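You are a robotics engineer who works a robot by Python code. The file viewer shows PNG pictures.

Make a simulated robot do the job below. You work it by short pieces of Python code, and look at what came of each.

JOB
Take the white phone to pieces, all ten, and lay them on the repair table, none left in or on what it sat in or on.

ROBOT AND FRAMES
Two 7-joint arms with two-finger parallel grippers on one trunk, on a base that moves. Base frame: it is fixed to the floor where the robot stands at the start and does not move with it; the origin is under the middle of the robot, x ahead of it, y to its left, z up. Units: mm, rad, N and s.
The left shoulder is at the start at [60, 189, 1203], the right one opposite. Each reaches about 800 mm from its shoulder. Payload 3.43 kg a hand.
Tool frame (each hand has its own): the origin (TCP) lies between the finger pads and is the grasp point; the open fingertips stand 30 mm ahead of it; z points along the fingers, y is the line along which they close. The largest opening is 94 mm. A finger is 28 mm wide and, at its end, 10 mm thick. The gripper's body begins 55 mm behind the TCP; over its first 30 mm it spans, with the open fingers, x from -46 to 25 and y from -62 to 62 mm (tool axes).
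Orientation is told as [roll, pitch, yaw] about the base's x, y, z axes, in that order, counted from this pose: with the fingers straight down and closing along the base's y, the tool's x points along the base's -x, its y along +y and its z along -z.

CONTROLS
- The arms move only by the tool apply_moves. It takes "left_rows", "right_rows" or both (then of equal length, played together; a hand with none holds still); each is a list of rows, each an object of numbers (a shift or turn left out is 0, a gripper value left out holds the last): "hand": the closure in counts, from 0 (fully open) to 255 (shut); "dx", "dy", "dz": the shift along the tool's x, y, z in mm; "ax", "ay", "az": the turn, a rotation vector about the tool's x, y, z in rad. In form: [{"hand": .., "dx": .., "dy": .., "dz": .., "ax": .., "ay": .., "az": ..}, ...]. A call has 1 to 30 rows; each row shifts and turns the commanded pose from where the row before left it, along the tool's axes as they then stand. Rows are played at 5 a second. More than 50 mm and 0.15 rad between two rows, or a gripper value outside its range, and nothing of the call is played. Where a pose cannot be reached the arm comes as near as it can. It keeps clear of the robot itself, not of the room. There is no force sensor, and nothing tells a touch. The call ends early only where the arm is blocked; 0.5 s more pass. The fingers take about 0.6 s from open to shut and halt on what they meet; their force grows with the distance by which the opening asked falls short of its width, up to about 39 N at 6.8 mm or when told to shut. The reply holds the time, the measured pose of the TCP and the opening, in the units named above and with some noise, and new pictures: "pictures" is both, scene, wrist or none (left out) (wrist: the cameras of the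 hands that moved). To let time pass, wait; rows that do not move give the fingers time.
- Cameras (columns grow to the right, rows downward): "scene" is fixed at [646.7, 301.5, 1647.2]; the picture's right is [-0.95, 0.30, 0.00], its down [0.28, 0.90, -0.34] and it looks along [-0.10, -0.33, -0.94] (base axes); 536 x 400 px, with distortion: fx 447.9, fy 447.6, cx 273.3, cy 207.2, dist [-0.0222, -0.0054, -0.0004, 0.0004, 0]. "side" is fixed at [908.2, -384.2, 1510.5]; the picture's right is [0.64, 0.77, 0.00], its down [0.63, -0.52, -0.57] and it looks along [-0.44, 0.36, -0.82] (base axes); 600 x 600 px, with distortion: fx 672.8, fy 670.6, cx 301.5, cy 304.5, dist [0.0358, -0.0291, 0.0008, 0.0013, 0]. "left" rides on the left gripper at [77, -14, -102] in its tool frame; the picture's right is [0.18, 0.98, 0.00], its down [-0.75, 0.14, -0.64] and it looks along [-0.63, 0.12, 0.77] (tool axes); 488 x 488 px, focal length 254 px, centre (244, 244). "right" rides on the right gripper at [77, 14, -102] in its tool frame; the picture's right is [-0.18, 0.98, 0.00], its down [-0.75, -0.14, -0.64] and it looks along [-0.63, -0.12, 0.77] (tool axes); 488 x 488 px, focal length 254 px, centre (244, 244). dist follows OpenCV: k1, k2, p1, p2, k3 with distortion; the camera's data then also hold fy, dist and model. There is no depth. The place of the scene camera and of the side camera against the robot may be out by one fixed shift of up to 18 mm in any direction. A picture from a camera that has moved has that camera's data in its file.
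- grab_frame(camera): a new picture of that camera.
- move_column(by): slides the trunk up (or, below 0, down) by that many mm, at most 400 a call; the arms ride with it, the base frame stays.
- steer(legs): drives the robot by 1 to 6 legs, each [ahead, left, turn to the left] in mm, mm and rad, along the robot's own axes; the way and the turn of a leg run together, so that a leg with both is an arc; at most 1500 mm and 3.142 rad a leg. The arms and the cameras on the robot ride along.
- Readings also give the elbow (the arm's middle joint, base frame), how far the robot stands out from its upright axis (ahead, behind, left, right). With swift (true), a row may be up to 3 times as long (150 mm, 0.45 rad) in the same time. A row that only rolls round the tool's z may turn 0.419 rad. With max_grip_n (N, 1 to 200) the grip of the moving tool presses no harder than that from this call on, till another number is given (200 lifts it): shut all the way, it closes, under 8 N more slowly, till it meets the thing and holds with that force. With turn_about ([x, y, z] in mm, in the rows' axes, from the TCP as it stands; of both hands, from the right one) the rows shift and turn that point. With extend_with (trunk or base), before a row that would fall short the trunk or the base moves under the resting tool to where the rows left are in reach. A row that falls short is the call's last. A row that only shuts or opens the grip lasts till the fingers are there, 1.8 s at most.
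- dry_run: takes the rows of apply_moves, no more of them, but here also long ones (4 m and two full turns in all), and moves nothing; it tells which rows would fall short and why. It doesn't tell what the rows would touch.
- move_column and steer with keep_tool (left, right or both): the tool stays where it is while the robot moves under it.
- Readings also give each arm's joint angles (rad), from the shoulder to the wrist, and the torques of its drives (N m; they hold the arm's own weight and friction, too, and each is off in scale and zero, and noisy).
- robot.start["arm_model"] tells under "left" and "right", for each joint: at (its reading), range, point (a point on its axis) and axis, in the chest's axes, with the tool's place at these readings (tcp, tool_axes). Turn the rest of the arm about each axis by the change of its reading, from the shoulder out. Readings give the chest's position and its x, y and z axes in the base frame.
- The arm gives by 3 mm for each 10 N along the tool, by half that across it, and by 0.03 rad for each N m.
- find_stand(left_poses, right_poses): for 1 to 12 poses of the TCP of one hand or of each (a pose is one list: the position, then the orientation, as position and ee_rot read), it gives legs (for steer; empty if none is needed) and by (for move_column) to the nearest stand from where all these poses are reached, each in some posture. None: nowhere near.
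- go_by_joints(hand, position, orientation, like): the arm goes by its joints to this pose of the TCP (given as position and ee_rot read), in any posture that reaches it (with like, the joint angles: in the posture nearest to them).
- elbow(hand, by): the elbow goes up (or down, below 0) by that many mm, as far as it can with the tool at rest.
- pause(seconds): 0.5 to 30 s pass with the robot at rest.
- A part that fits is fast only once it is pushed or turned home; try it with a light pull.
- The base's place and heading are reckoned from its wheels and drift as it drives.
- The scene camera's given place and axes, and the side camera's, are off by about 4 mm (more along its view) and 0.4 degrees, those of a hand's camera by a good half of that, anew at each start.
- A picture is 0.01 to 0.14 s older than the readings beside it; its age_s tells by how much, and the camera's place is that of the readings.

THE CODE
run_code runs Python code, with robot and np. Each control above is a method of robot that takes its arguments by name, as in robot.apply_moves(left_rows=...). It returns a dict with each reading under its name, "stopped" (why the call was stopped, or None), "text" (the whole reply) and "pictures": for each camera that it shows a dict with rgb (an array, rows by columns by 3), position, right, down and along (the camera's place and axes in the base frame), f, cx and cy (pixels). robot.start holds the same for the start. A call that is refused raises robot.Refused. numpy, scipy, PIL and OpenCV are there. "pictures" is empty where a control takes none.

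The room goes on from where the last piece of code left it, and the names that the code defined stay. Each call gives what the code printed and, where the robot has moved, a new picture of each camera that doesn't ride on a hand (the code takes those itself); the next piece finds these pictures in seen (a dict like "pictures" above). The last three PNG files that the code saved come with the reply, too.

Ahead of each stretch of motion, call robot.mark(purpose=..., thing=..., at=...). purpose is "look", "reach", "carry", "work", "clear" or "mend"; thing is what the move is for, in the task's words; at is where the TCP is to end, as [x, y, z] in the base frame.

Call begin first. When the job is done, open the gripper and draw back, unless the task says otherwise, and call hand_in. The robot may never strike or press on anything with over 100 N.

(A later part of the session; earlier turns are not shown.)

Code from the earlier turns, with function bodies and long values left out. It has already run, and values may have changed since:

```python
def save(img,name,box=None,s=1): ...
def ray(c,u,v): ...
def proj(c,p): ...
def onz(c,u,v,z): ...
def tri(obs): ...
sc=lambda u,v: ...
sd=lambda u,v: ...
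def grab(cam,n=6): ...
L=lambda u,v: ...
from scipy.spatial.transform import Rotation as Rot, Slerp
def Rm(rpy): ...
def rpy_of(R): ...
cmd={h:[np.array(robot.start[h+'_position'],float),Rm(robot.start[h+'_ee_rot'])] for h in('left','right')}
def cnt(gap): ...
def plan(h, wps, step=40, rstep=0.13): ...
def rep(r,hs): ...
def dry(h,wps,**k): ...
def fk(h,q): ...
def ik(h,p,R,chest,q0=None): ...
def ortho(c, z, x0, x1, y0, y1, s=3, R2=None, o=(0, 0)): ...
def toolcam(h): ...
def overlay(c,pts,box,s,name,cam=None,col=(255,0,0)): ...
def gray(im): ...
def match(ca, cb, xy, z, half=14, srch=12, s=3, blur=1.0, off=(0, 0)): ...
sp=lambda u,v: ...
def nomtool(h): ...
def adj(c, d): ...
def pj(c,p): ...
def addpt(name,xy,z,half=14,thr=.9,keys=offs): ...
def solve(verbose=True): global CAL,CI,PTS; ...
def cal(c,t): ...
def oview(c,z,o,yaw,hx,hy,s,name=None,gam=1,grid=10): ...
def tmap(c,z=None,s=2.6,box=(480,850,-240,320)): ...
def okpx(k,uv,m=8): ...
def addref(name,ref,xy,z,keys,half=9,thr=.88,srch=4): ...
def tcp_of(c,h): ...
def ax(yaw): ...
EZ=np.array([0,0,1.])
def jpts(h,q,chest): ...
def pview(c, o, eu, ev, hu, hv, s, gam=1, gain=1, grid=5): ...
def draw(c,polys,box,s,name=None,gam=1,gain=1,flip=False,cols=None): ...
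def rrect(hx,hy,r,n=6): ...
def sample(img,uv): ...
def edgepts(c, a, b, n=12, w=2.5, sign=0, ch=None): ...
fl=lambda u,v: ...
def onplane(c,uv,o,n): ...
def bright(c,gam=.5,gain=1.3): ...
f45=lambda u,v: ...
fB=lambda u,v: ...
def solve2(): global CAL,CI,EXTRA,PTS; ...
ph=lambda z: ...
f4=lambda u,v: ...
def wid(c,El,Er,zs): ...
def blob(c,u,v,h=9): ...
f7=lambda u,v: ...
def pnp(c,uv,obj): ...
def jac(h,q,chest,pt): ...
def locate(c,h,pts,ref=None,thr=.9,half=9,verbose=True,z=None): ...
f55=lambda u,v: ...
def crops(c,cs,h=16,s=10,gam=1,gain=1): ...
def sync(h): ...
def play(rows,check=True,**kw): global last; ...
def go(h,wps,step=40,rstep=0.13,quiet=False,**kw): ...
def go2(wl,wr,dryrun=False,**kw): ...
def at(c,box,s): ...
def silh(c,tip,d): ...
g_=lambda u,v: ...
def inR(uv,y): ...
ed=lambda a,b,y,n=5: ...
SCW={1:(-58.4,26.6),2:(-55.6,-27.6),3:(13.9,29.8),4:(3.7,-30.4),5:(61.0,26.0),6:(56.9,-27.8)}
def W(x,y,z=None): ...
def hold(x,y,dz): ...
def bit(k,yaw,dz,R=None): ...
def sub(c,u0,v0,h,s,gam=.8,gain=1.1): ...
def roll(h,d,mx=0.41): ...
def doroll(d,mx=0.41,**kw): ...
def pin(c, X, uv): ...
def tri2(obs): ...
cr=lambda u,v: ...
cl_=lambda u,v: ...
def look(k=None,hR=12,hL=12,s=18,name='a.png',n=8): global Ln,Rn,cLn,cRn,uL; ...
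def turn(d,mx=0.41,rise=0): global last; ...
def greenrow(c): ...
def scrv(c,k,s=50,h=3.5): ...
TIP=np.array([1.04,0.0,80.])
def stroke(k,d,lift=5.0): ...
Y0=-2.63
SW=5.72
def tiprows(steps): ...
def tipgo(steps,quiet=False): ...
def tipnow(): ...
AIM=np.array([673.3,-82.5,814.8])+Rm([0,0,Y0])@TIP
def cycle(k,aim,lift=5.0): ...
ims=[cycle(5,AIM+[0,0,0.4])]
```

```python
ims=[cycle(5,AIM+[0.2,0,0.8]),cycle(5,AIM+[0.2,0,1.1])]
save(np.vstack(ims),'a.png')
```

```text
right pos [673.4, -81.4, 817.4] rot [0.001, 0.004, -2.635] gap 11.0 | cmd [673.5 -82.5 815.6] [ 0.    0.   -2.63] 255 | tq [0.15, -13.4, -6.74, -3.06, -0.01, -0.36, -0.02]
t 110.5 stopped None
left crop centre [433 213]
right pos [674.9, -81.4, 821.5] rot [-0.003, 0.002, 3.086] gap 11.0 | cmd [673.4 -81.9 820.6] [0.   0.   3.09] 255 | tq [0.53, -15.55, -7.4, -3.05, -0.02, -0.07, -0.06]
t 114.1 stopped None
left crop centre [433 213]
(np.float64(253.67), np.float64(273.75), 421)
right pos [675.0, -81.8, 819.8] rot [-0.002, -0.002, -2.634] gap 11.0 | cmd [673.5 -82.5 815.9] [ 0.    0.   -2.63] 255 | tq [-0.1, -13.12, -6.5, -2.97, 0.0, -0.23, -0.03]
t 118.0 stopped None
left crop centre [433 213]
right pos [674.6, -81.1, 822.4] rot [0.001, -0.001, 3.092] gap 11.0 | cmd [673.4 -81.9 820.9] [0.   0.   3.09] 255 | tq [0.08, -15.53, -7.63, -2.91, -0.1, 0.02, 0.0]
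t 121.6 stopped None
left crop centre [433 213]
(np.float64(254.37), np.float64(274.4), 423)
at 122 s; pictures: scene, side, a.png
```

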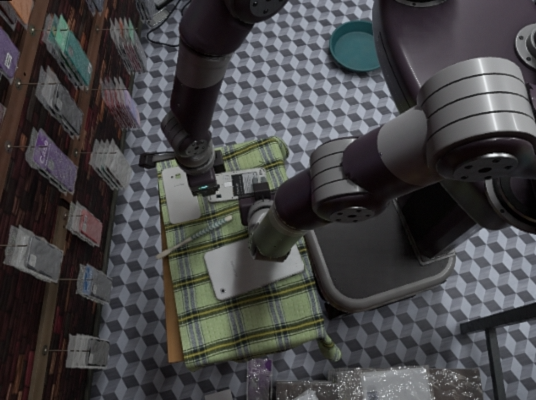

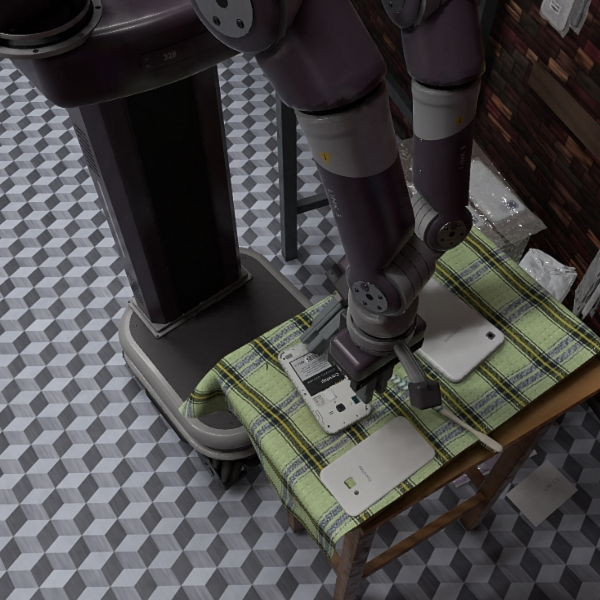

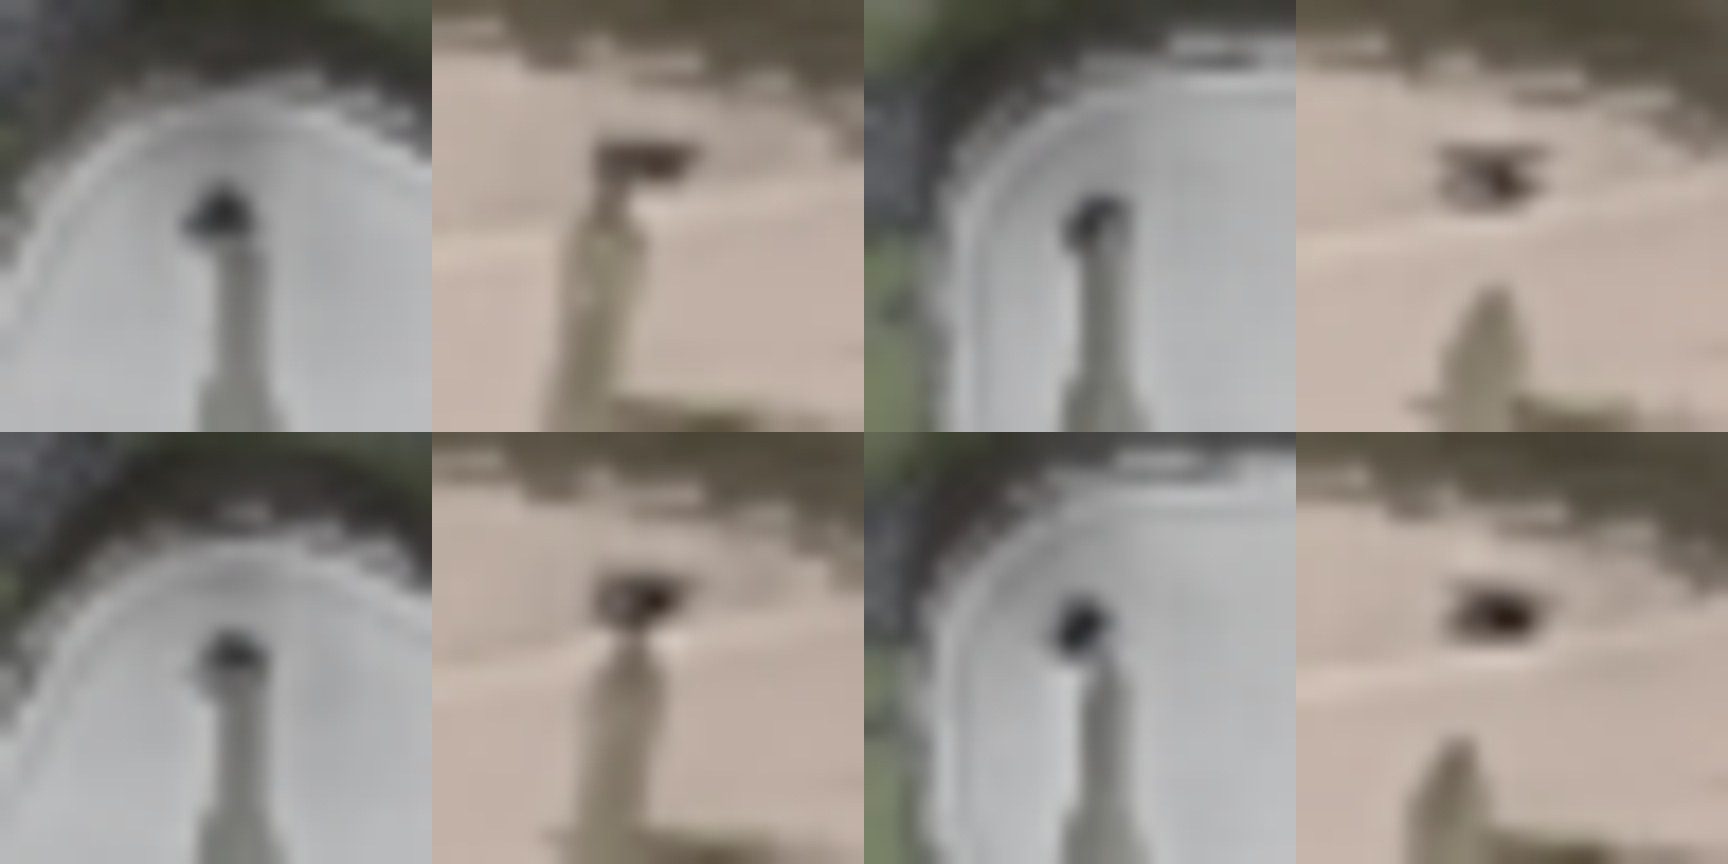

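```python
AIM=AIM+[0.35,0.4,0]
ims=[cycle(5,AIM+[0.2,0,1.6],lift=5.5)]
save(np.vstack(ims),'a.png')
```

```text
right pos [674.9, -81.5, 818.4] rot [-0.004, 0.004, -2.633] gap 11.0 | cmd [673.8 -82.1 816.4] [ 0.    0.   -2.63] 255 | tq [0.04, -14.14, -6.66, -2.87, 0.04, -0.1, -0.07]
t 125.3 stopped None
left crop centre [433 213]
right pos [673.9, -81.1, 822.2] rot [0.002, -0.004, 3.088] gap 11.0 | cmd [673.7 -81.5 821.9] [0.   0.   3.09] 255 | tq [0.51, -14.98, -7.84, -3.47, -0.04, -0.01, 0.02]
t 128.8 stopped None
left crop centre [433 213]
(np.float64(254.74), np.float64(274.93), 423)
at 129 s; pictures: scene, side, a.png
```

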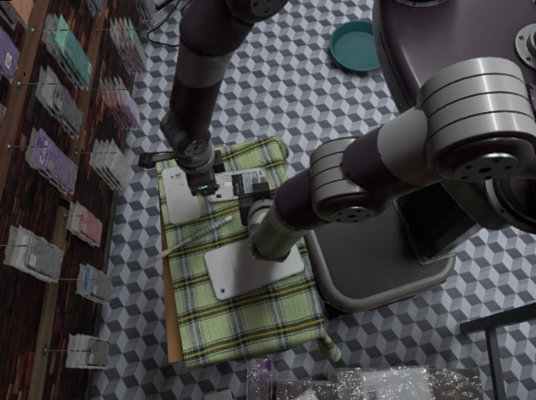

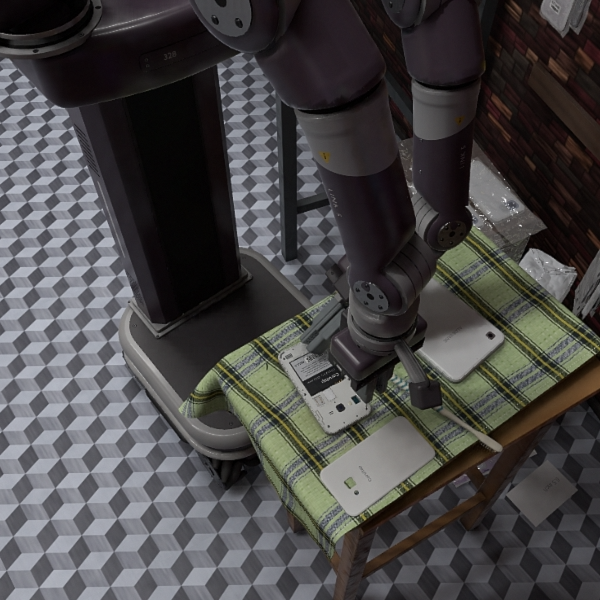

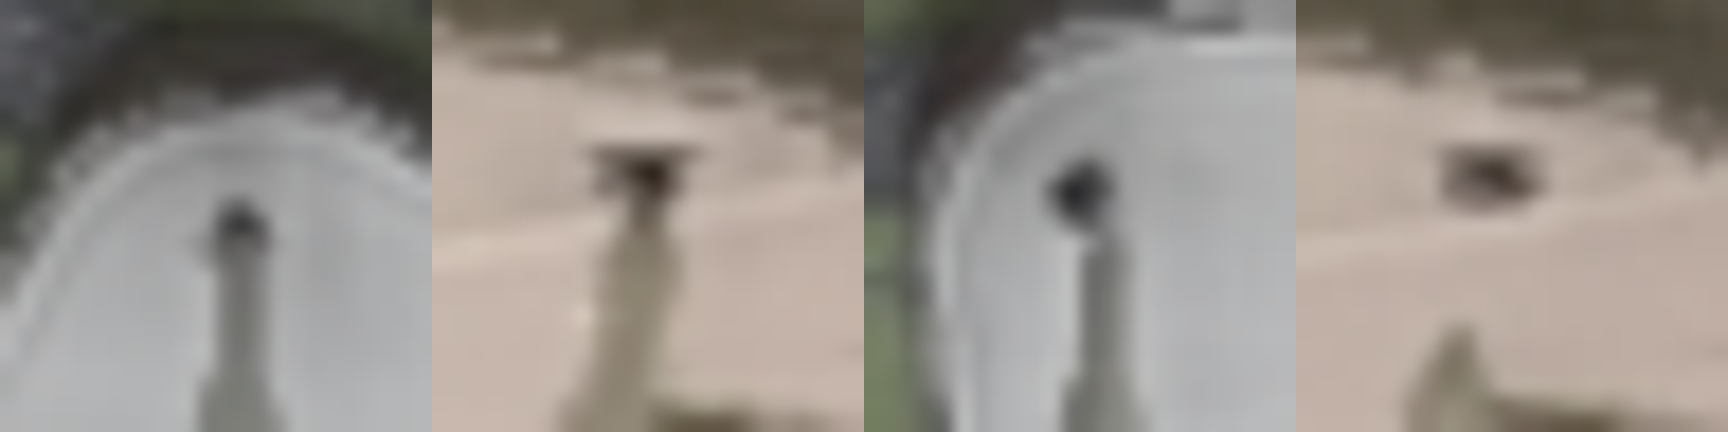

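```python
AIM5=AIM+[0.2,0,0]; AIM5[2]=734.3
def aimfor(k): return AIM5+(W(*SCW[k])-W(*SCW[5]))
robot.mark(purpose='reach',thing='screw',at=list(aimfor(6)+[0,0,80]))
a6=aimfor(6)
r=go2([dict(p=cmd['left'][0]-0.9*EZ,n=2)],[dict(p=cmd['right'][0]+(a6-tipnow())*[1,1,0]+[0,0,1],n=3)])
tipgo([('r',-SW),('m',a6+[0,0,4.6]-tipnow(),2)])
look(6);
```

```text
left pos [568.2, -60.0, 767.4] rot [0.002, -0.879, -1.722] gap 6.5 | cmd [567.3 -61.1 766.4] [ 0.    -0.873 -1.721] 239 | tq [0.13, -10.82, -5.05, -0.95, -0.21, 0.19, -0.03]
right pos [663.4, -134.2, 823.8] rot [-0.003, -0.003, 3.087] gap 11.0 | cmd [ 661.6 -134.1  822.9] [0.   0.   3.09] 255 | tq [0.61, -14.51, -7.03, -2.71, -0.09, -0.19, -0.01]
t 129.9 stopped None
right pos [664.0, -134.0, 819.4] rot [-0.001, -0.003, -2.633] gap 11.0 | cmd [ 661.8 -134.7  818.9] [ 0.    0.   -2.63] 255 | tq [0.58, -15.38, -7.02, -2.66, -0.02, -0.15, -0.06]
t 133.4 stopped None
left crop centre [371 220]
at 133 s; pictures: scene, side, a.png
```

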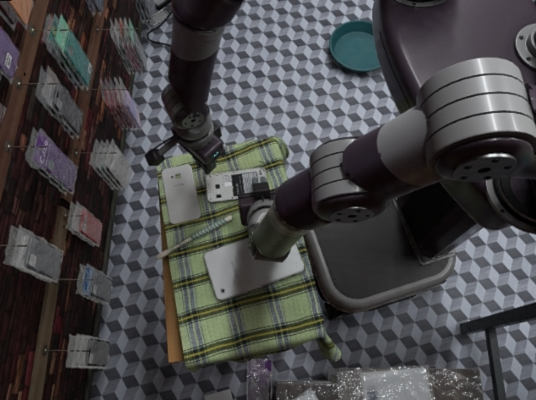

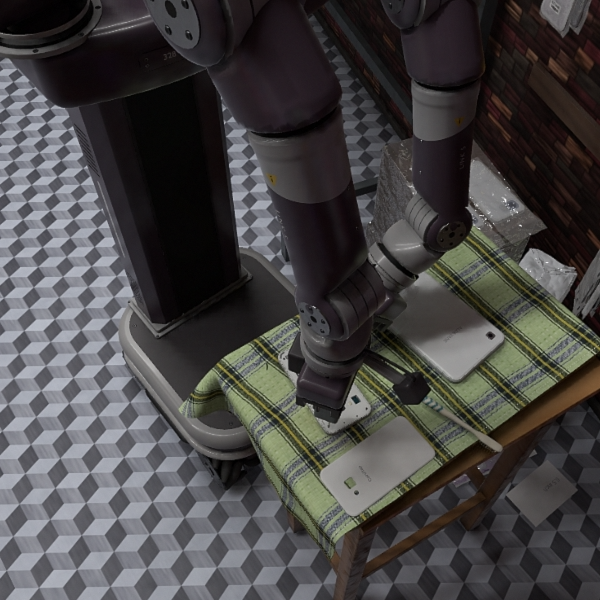

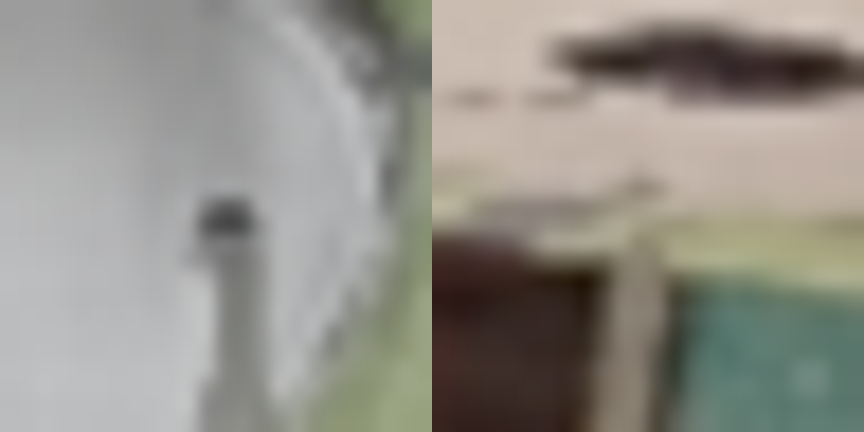

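```python
def look(k=None,hR=10,hL=10,s=10,n=5):
    global cRn,cLn,Rn,Ln,uL
    Rn=grab('right',n); Ln=grab('left',n); cRn=cal(Rn,'right'); cLn=cal(Ln,'left')
    uL=pj(cLn,W(*SCW[k]))[0].round().astype(int)+[-1,3]
    return np.hstack([sub(Rn,243,169,hR,s),sub(Ln,*uL,hL,s)])
def brief(r): print(r['clock'],r['right_position'],r['right_joint torques'],end=' | ')
def cycle(k,aim,first=False,lift=5.0,s=14):
    st=[] if first else [('r',-SW),('m',aim+[0,0,3.6]-tipnow(),1)]
    _,p,R=tiprows(st); r=tipgo(st+[('m',aim-(p+R@TIP),3)],True); brief(r)
    i1=look(k,s=s)
    r=tipgo([('r',SW),('m',[0,0,lift],2)],True); print(r['right_position'])
    i2=look(k,s=s)
    return np.hstack([i1,i2])
def strokes(k,aim,a,b):
    ims=[cycle(k,aim+[0,0,max(0,0.27*i-0.25)],first=(i==0)) for i in range(a,b)]
    save(np.vstack(ims),'a.png')
a6=a6+[-0.8,0.4,0]
robot.mark(purpose='work',thing='screw',at=list(a6+[0,0,80]))
strokes(6,a6,0,3)
```

```text
134.3 [661.8, -133.2, 817.3] [0.45, -13.0, -6.25, -2.83, 0.01, -0.19, -0.04] | [660.3, -131.3, 819.0]
141.5 [661.4, -134.5, 816.9] [0.72, -12.76, -5.99, -2.66, 0.07, -0.17, -0.09] | [660.8, -131.4, 818.9]
148.8 [661.2, -133.9, 816.9] [-0.09, -13.21, -5.87, -2.38, 0.01, -0.3, -0.04] | [661.3, -134.1, 820.8]
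at 152 s; pictures: scene, side, a.png
```

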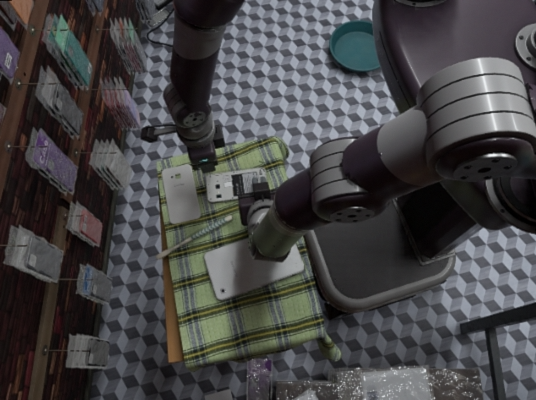

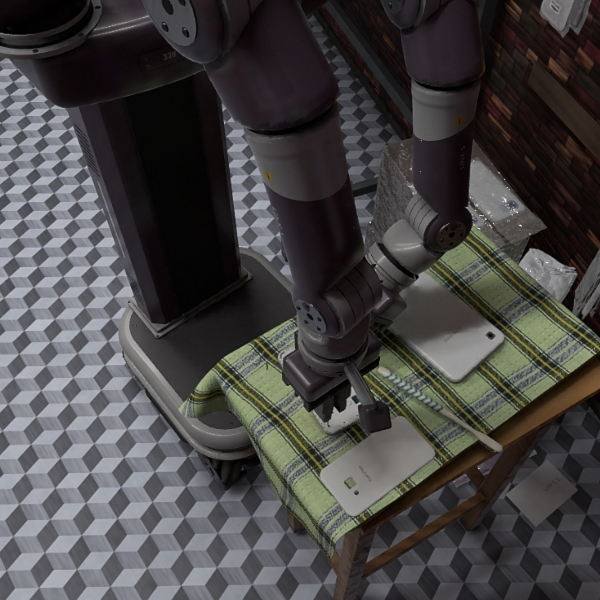

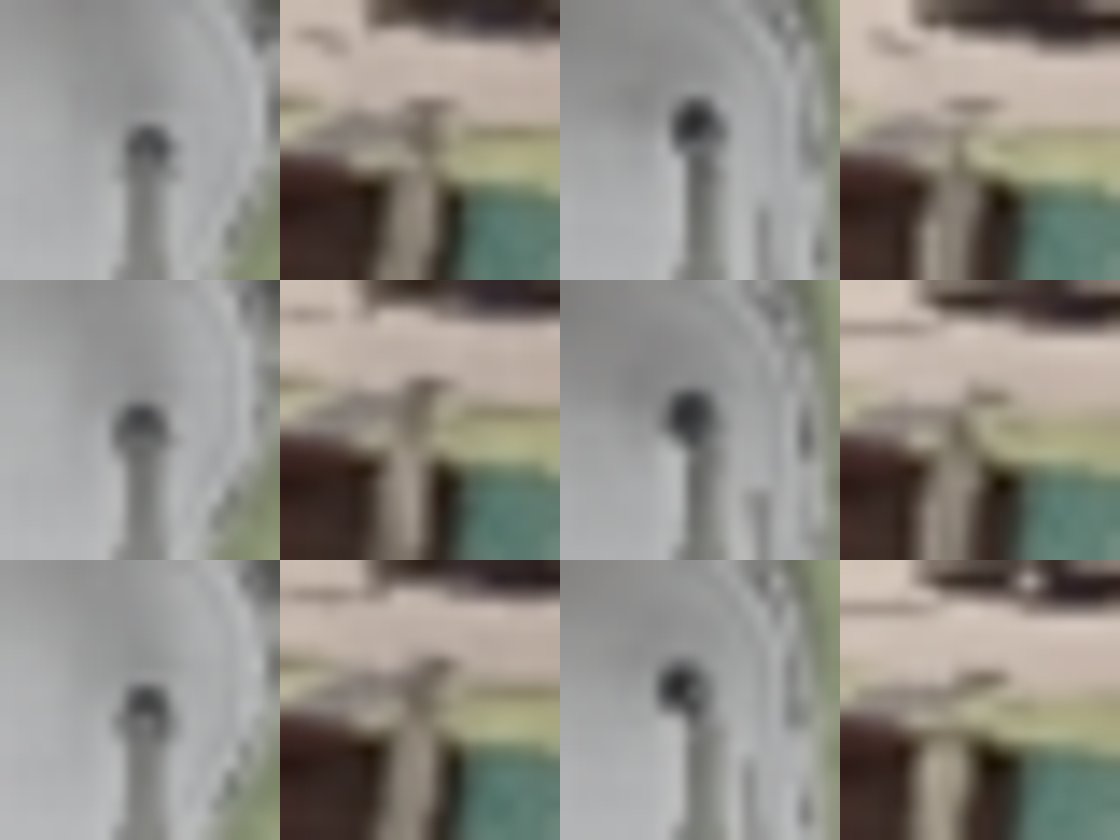

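```python
import inspect
robot.mark(purpose="work",thing="screw 6 of the white phone",at=[float(v) for v in (a6+[0,0,80])])
strokes(6,a6,3,7)
```

```text
156.3 [660.8, -133.2, 818.5] [-0.03, -12.33, -6.18, -2.68, -0.06, -0.13, 0.01] | [660.8, -133.9, 820.1]
163.6 [662.6, -133.0, 817.9] [0.79, -13.31, -6.65, -3.0, 0.0, -0.33, -0.06] | [660.5, -133.0, 821.1]
170.8 [660.3, -133.5, 818.8] [-0.2, -12.44, -6.26, -2.8, -0.07, -0.18, 0.02] | [661.7, -132.7, 820.8]
178.2 [661.5, -134.0, 818.6] [-0.02, -13.85, -6.26, -2.41, -0.06, -0.17, -0.02] | [660.8, -132.6, 821.8]
at 182 s; pictures: scene, side, a.png
```

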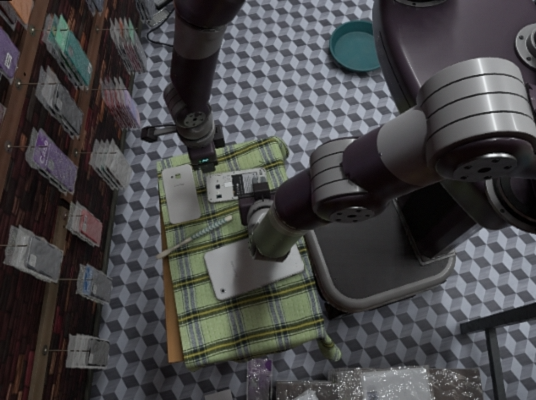

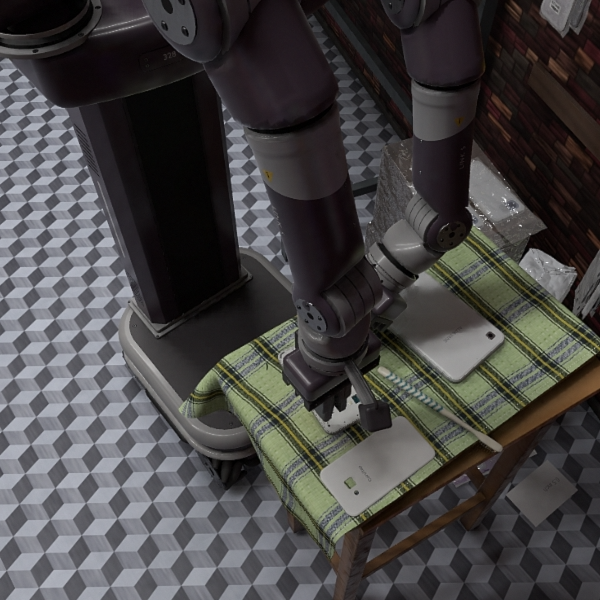

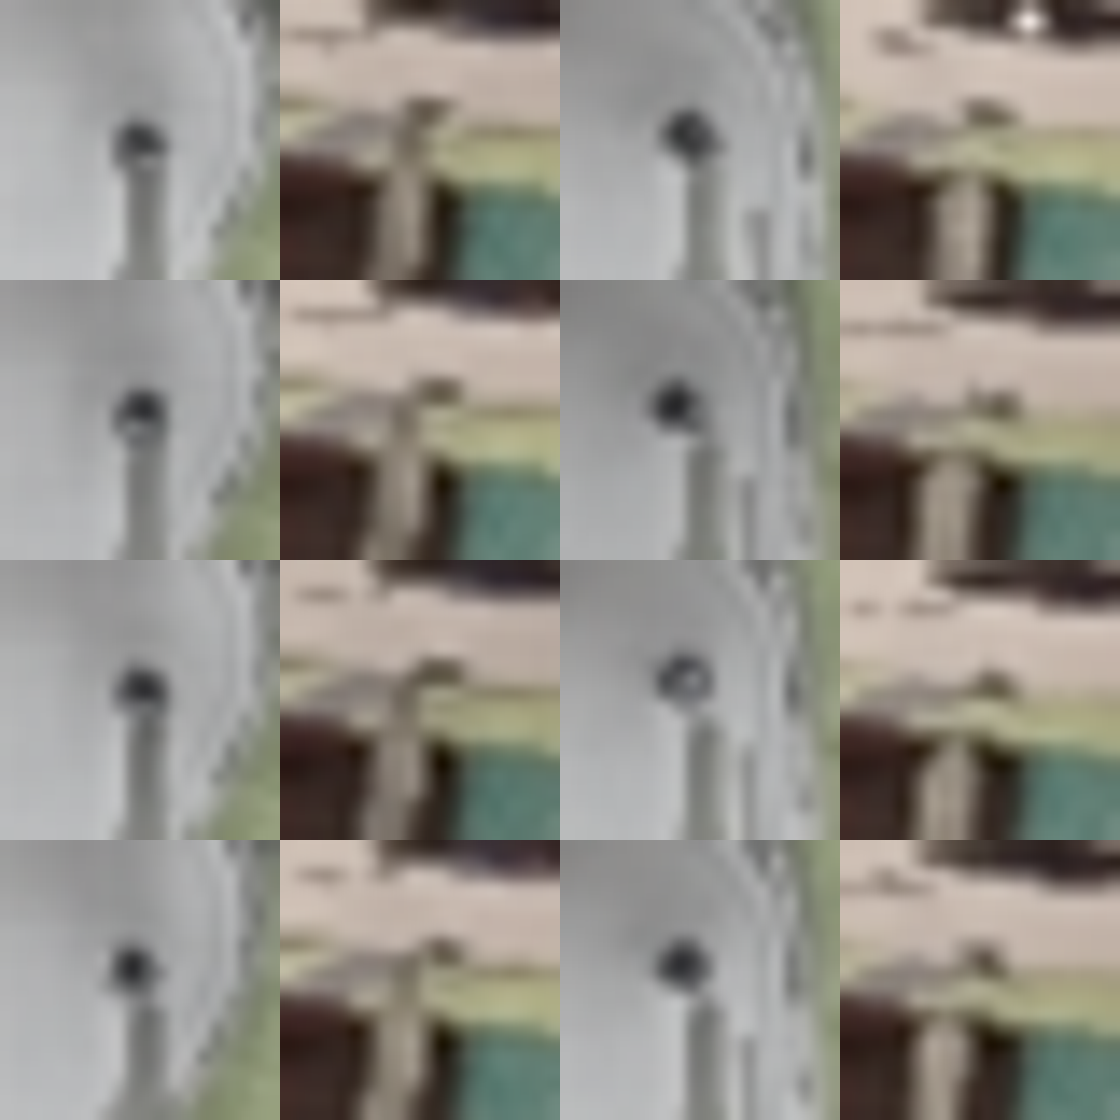

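```python
Ln=grab('left',16); Rn=grab('right',10); cLn=cal(Ln,'left')
ims=[]
for k in (5,6,3,4):
    u=pj(cLn,W(*SCW[k]))[0].round().astype(int)+[-1,3]
    ims.append(sub(Ln,*u,10,14))
save(np.hstack(ims),'a.png')
save(np.hstack([bright(Ln,.8,1.1),bright(Rn,.8,1.1)]),'b.png',s=1.6)
print(tipnow())
```

```text
[ 661.86311159 -133.77403838  740.67      ]
at 182 s; pictures: a.png, b.png
```

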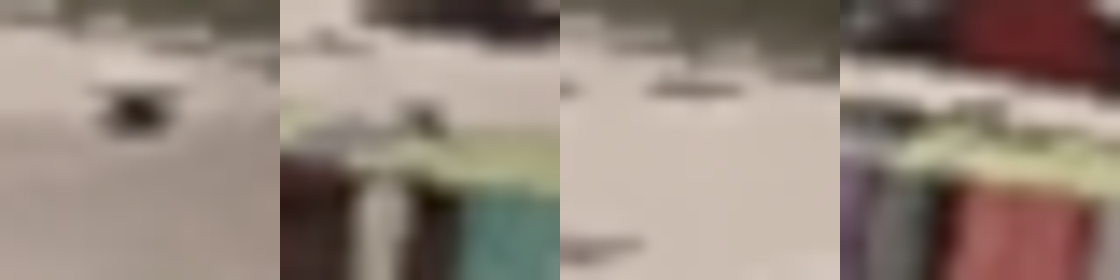

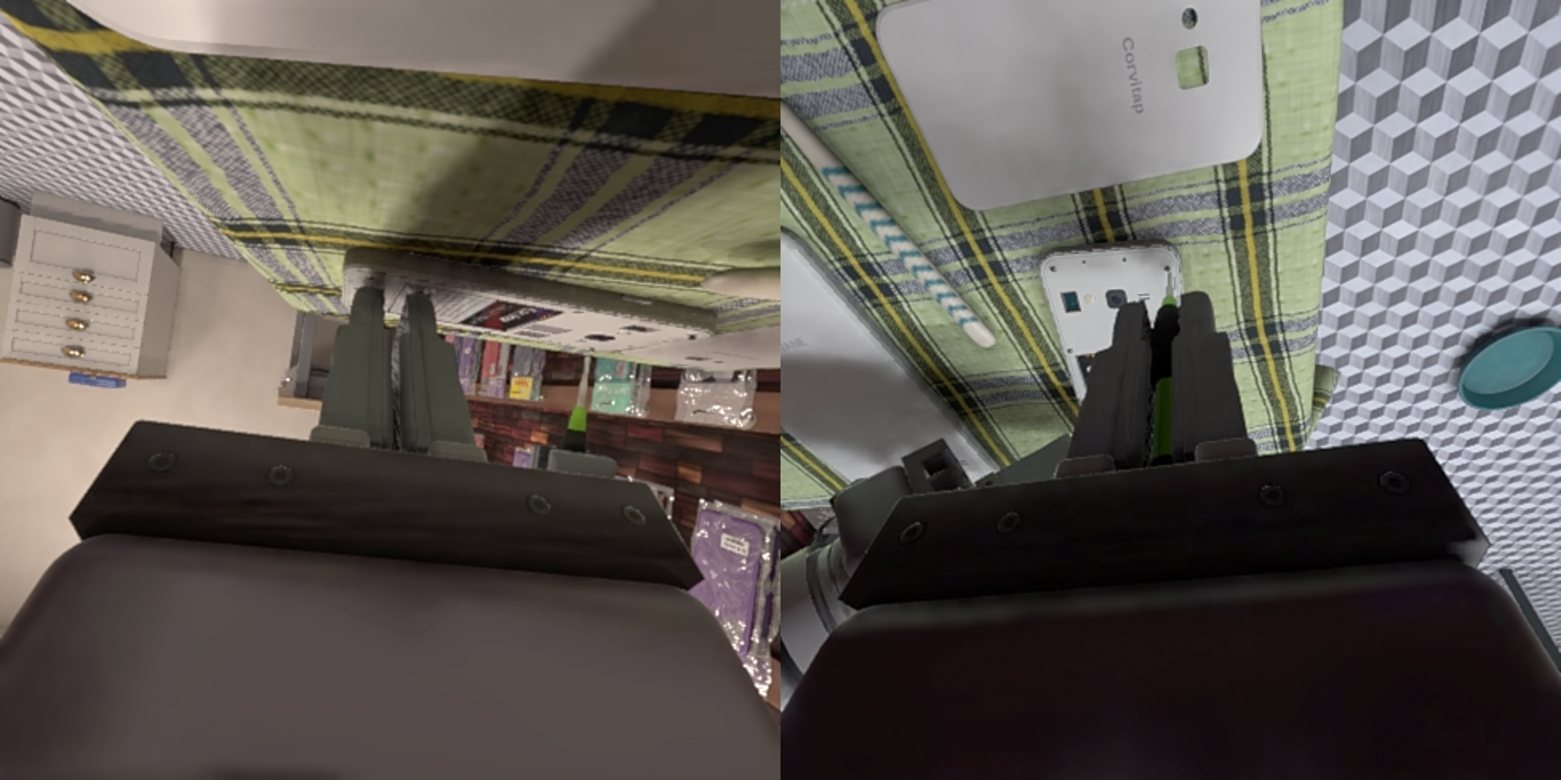

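```python
a4=aimfor(4)+[-0.5,0.3,0]
robot.mark(purpose="reach",thing="screw 4 of the white phone",at=[float(v) for v in (a4+[0,0,84])])
print(a4, tipnow())
rows,p,R=tiprows([('r',-SW)]); print(len(rows), rows[0])
```

```text
[ 609.1719511  -128.49473453  734.3       ] [ 661.86311159 -133.77403838  740.67      ]
14 {'az': 0.40857142857142853}
at 182 s; pictures: none, as the robot has not moved
```

```python
def tiprows(steps):
    p,R=cmd['right']; t_=p+R@TIP; rows=[]
    for s in steps:
        if s[0]=='m':
            a=(s[3] if len(s)>3 else 0.)/s[2]
            for i in range(s[2]):
                d=R.T@np.array(s[1],float)/s[2]; row=dict(dx=float(d[0]),dy=float(d[1]),dz=float(d[2]))
                if a: row['az']=float(-a); R=R@Rot.from_rotvec([0,0,-a]).as_matrix()
                rows.append(row)
            t_=t_+np.array(s[1],float)
        else:
            rows+=roll('right',s[1],0.415); R=R@Rot.from_rotvec([0,0,-s[1]]).as_matrix()
    return rows,t_-R@TIP,R
def goover(k,a):
    robot.mark(purpose="reach",thing=f"screw {k} of the white phone",at=[float(v) for v in (a+[0,0,84])])
    t0=tipnow(); t1=a+[0,0,8.]
    r=tipgo([('m',[0,0,max(t1[2]-t0[2],0)+1],1,-0.14),('m',np.r_[(t1-t0)[:2],0],3,-0.42),('r',-SW+0.56),('m',[0,0,-4.4],2)])
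    im=look(k,s=20); save(im,'a.png'); print(tipnow())
goover(4,a4)
```

```text
right pos [608.2, -127.7, 820.1] rot [0.001, 0.004, -2.634] gap 11.0 | cmd [ 608.3 -129.   818.9] [ 0.    0.   -2.63] 255 | tq [0.31, -13.68, -6.27, -1.89, 0.03, -0.16, -0.08]
t 185.8 stopped None
[ 609.1719511  -128.49473453  738.9       ]
at 186 s; pictures: scene, side, a.png
```

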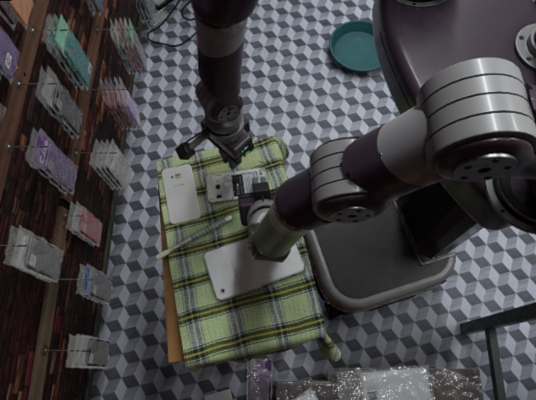

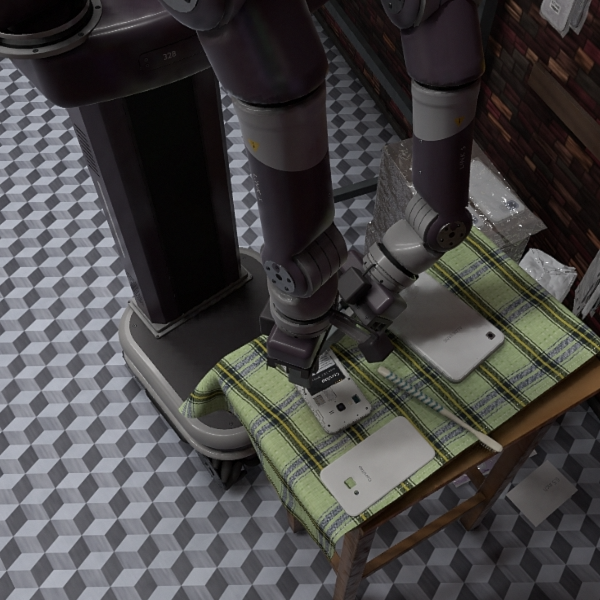

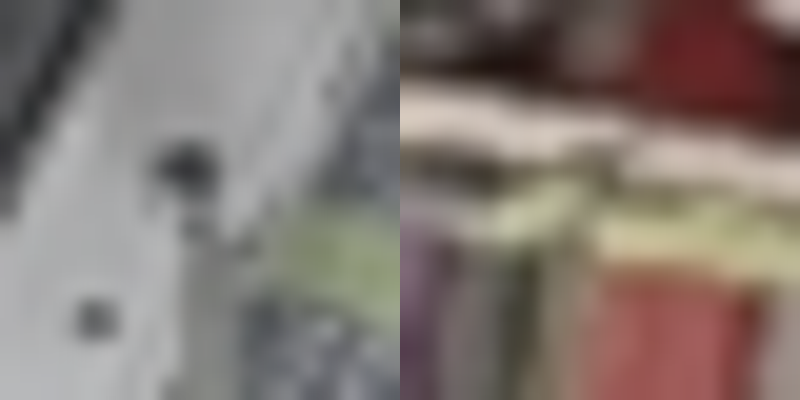

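```python
a4=a4+[0.5,1.1,0]
robot.mark(purpose="work",thing="screw 4 of the white phone",at=[float(v) for v in (a4+[0,0,80])])
strokes(4,a4,0,3)
```

```text
186.7 [608.7, -128.0, 816.6] [-0.34, -11.99, -5.75, -2.08, 0.31, -0.23, -0.27] | [610.0, -126.0, 818.9]
193.9 [609.4, -128.1, 816.9] [-0.16, -12.02, -5.8, -1.9, 0.0, -0.29, -0.02] | [609.3, -125.9, 819.8]
201.3 [610.2, -126.3, 816.4] [-0.12, -11.25, -5.68, -1.95, -0.05, -0.09, -0.01] | [608.0, -126.9, 821.3]
at 205 s; pictures: scene, side, a.png
```

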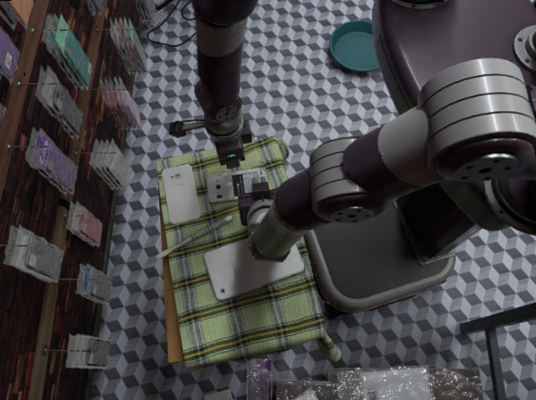

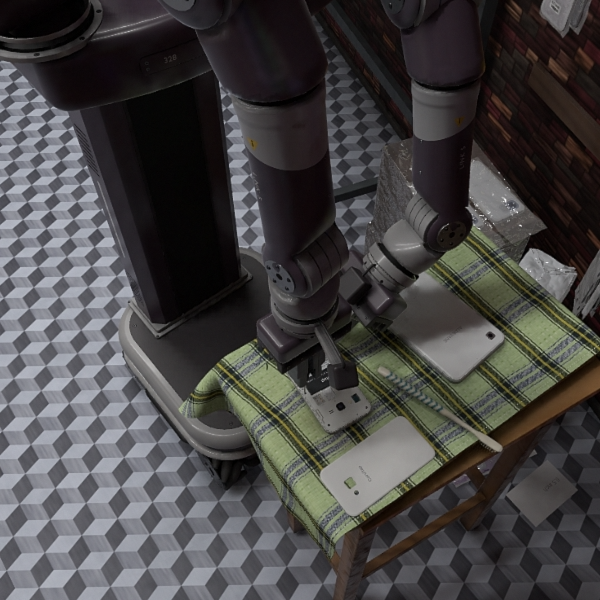

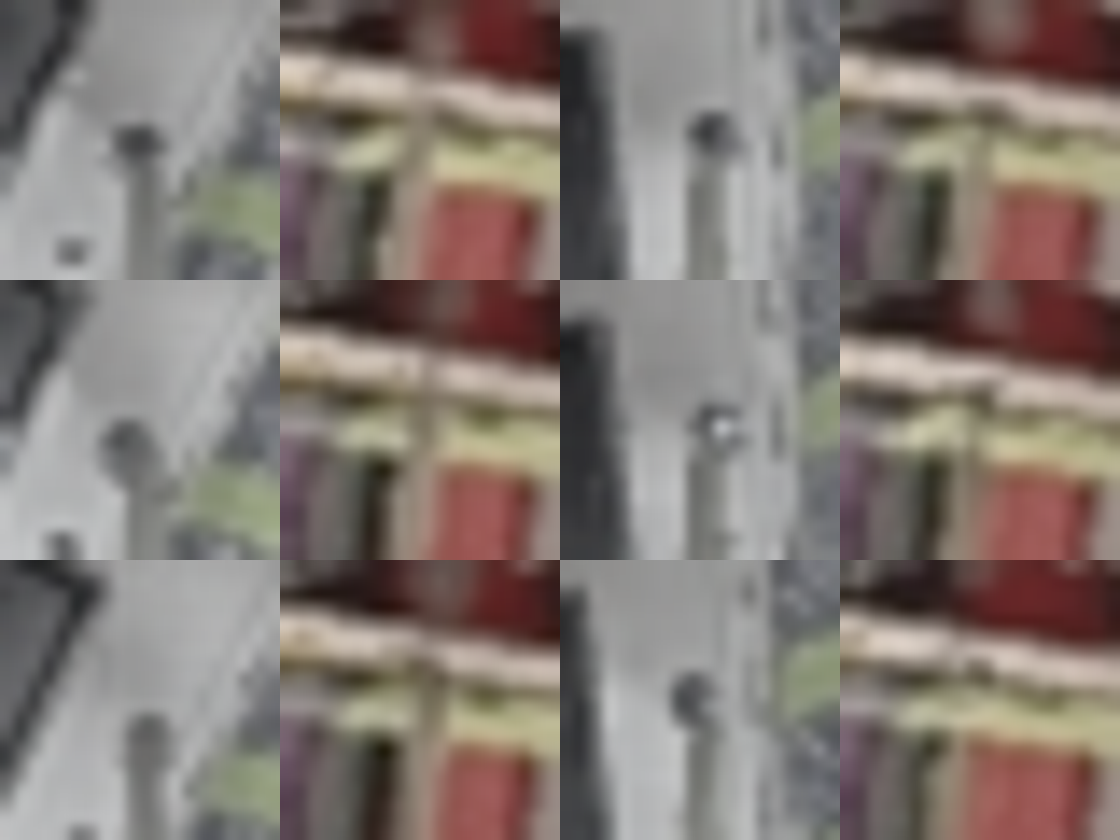

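```python
strokes(4,a4,3,7)
```

```text
208.7 [609.8, -127.3, 817.7] [0.77, -12.17, -6.27, -2.33, -0.05, -0.21, -0.05] | [610.1, -126.4, 820.8]
216.1 [608.8, -128.1, 818.1] [1.02, -11.77, -4.92, -1.74, -0.42, -0.12, 0.2] | [608.1, -126.0, 822.1]
223.5 [610.0, -126.7, 817.9] [0.9, -11.61, -5.79, -2.33, 0.01, -0.51, -0.04] | [609.3, -127.7, 820.7]
230.9 [609.5, -126.3, 819.4] [0.3, -11.33, -5.38, -1.96, -0.11, -0.19, 0.02] | [608.1, -126.4, 822.6]
at 235 s; pictures: scene, side, a.png
```

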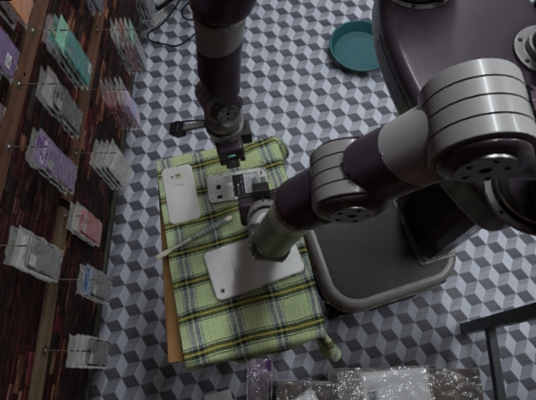

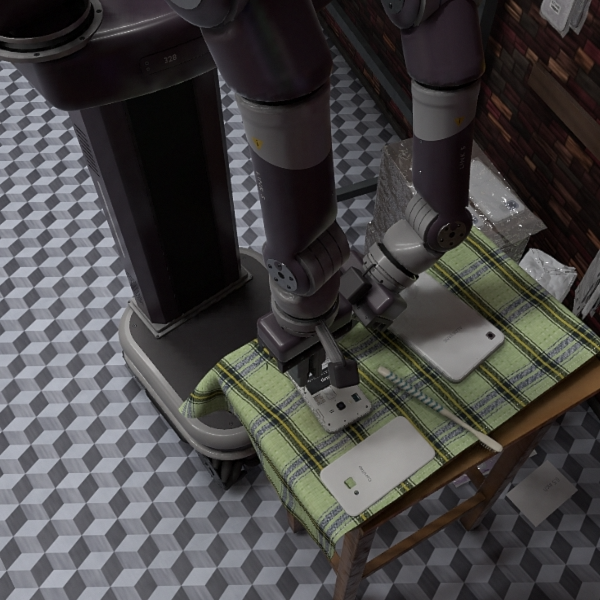

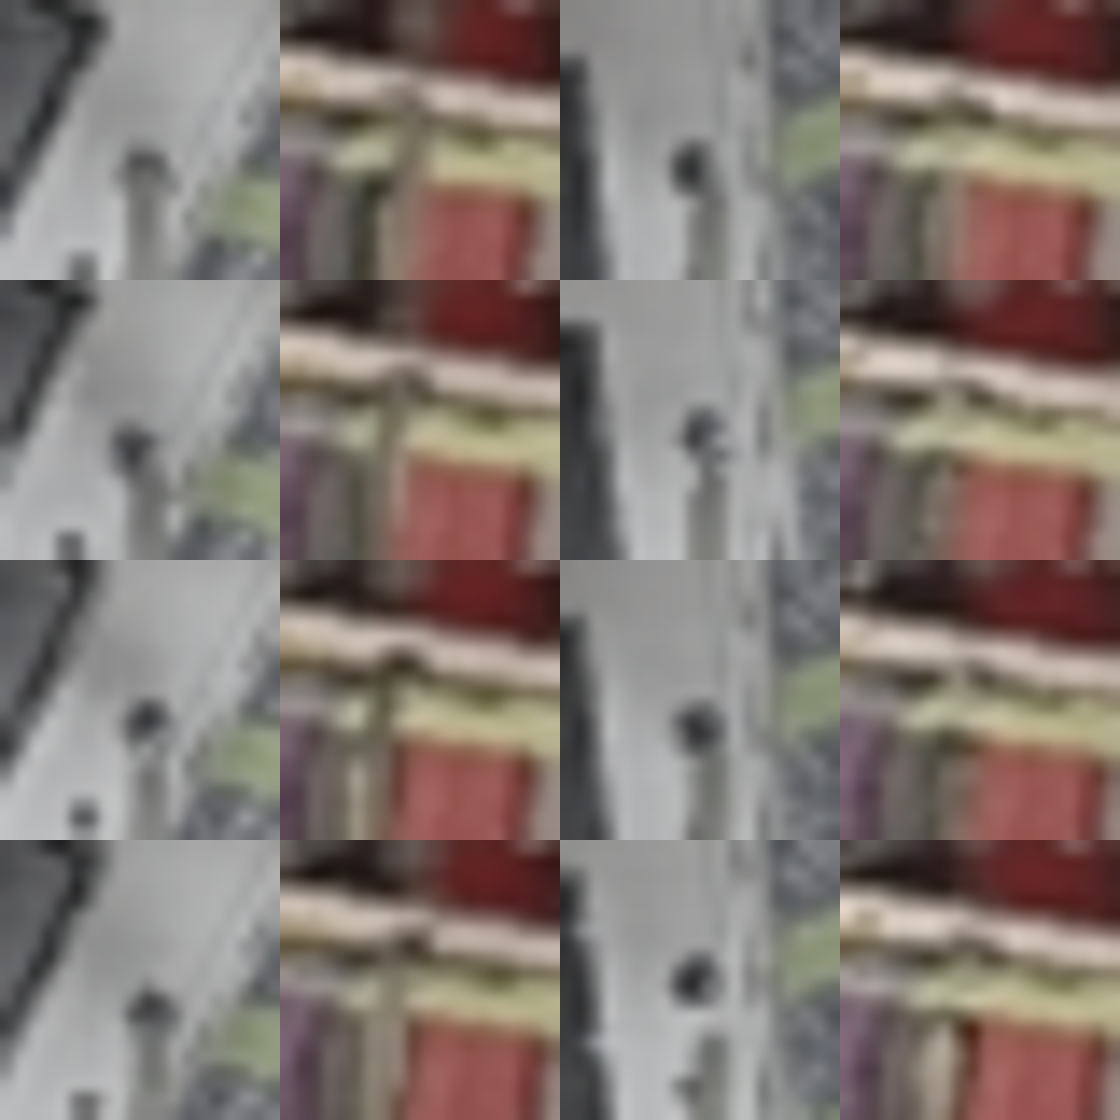

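```python
L_old=Ln_prev if 'Ln_prev' in globals() else None
Ln=grab('left',20); Rn=grab('right',10); cLn=cal(Ln,'left')
ims=[]
for k in (5,6,3,4):
    u=pj(cLn,W(*SCW[k]))[0].round().astype(int)+[-1,3]
    ims.append(sub(Ln,*u,10,14)); print(k,u)
save(np.hstack(ims),'a.png')
save(bright(Ln,.8,1.1),'b.png',box=(280,160,488,260),s=7)
Ln_prev=Ln
```

```text
5 [432 212]
6 [370 220]
3 [361 198]
4 [304 210]
at 235 s; pictures: a.png, b.png
```

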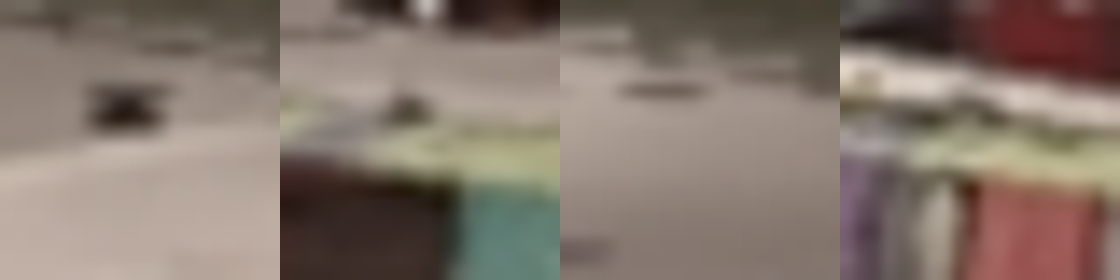

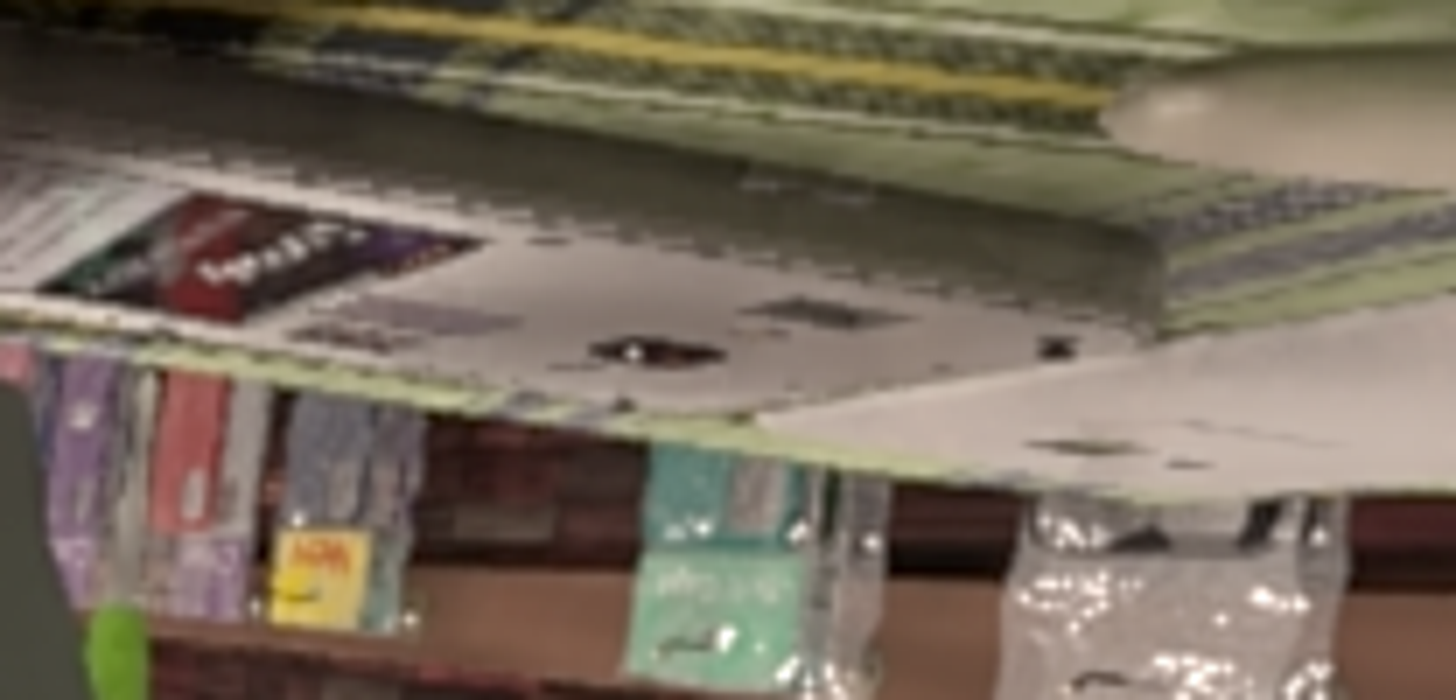

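```python
a3=aimfor(3)+[-0.2,1.0,0]
print(a3)
t0=tipnow(); t1=a3+[0,0,8.]
st=[('m',[0,0,max(t1[2]-t0[2],0)+1],1,-0.14),('m',np.r_[(t1-t0)[:2],0],3,-0.42),('r',-SW+0.56),('m',[0,0,-9],2)]
rows,p,R=tiprows(st)
print(robot.dry_run(right_rows=rows,turn_about=[float(v) for v in TIP])['text'])
S=grab('side',6); C=grab('scene',6)
save(bright(S,.6,1.3),'a.png',box=(240,230,460,450),s=4)
save(bright(C,.6,1.3),'b.png',box=(150,100,330,280),s=5)
save(bright(Rn,.6,1.3),'c.png',s=2)
```

```text
[628.55359167 -69.79498459 734.3       ]
every row is in reach
at 235 s; pictures: scene, side, a.png, b.png, c.png
```

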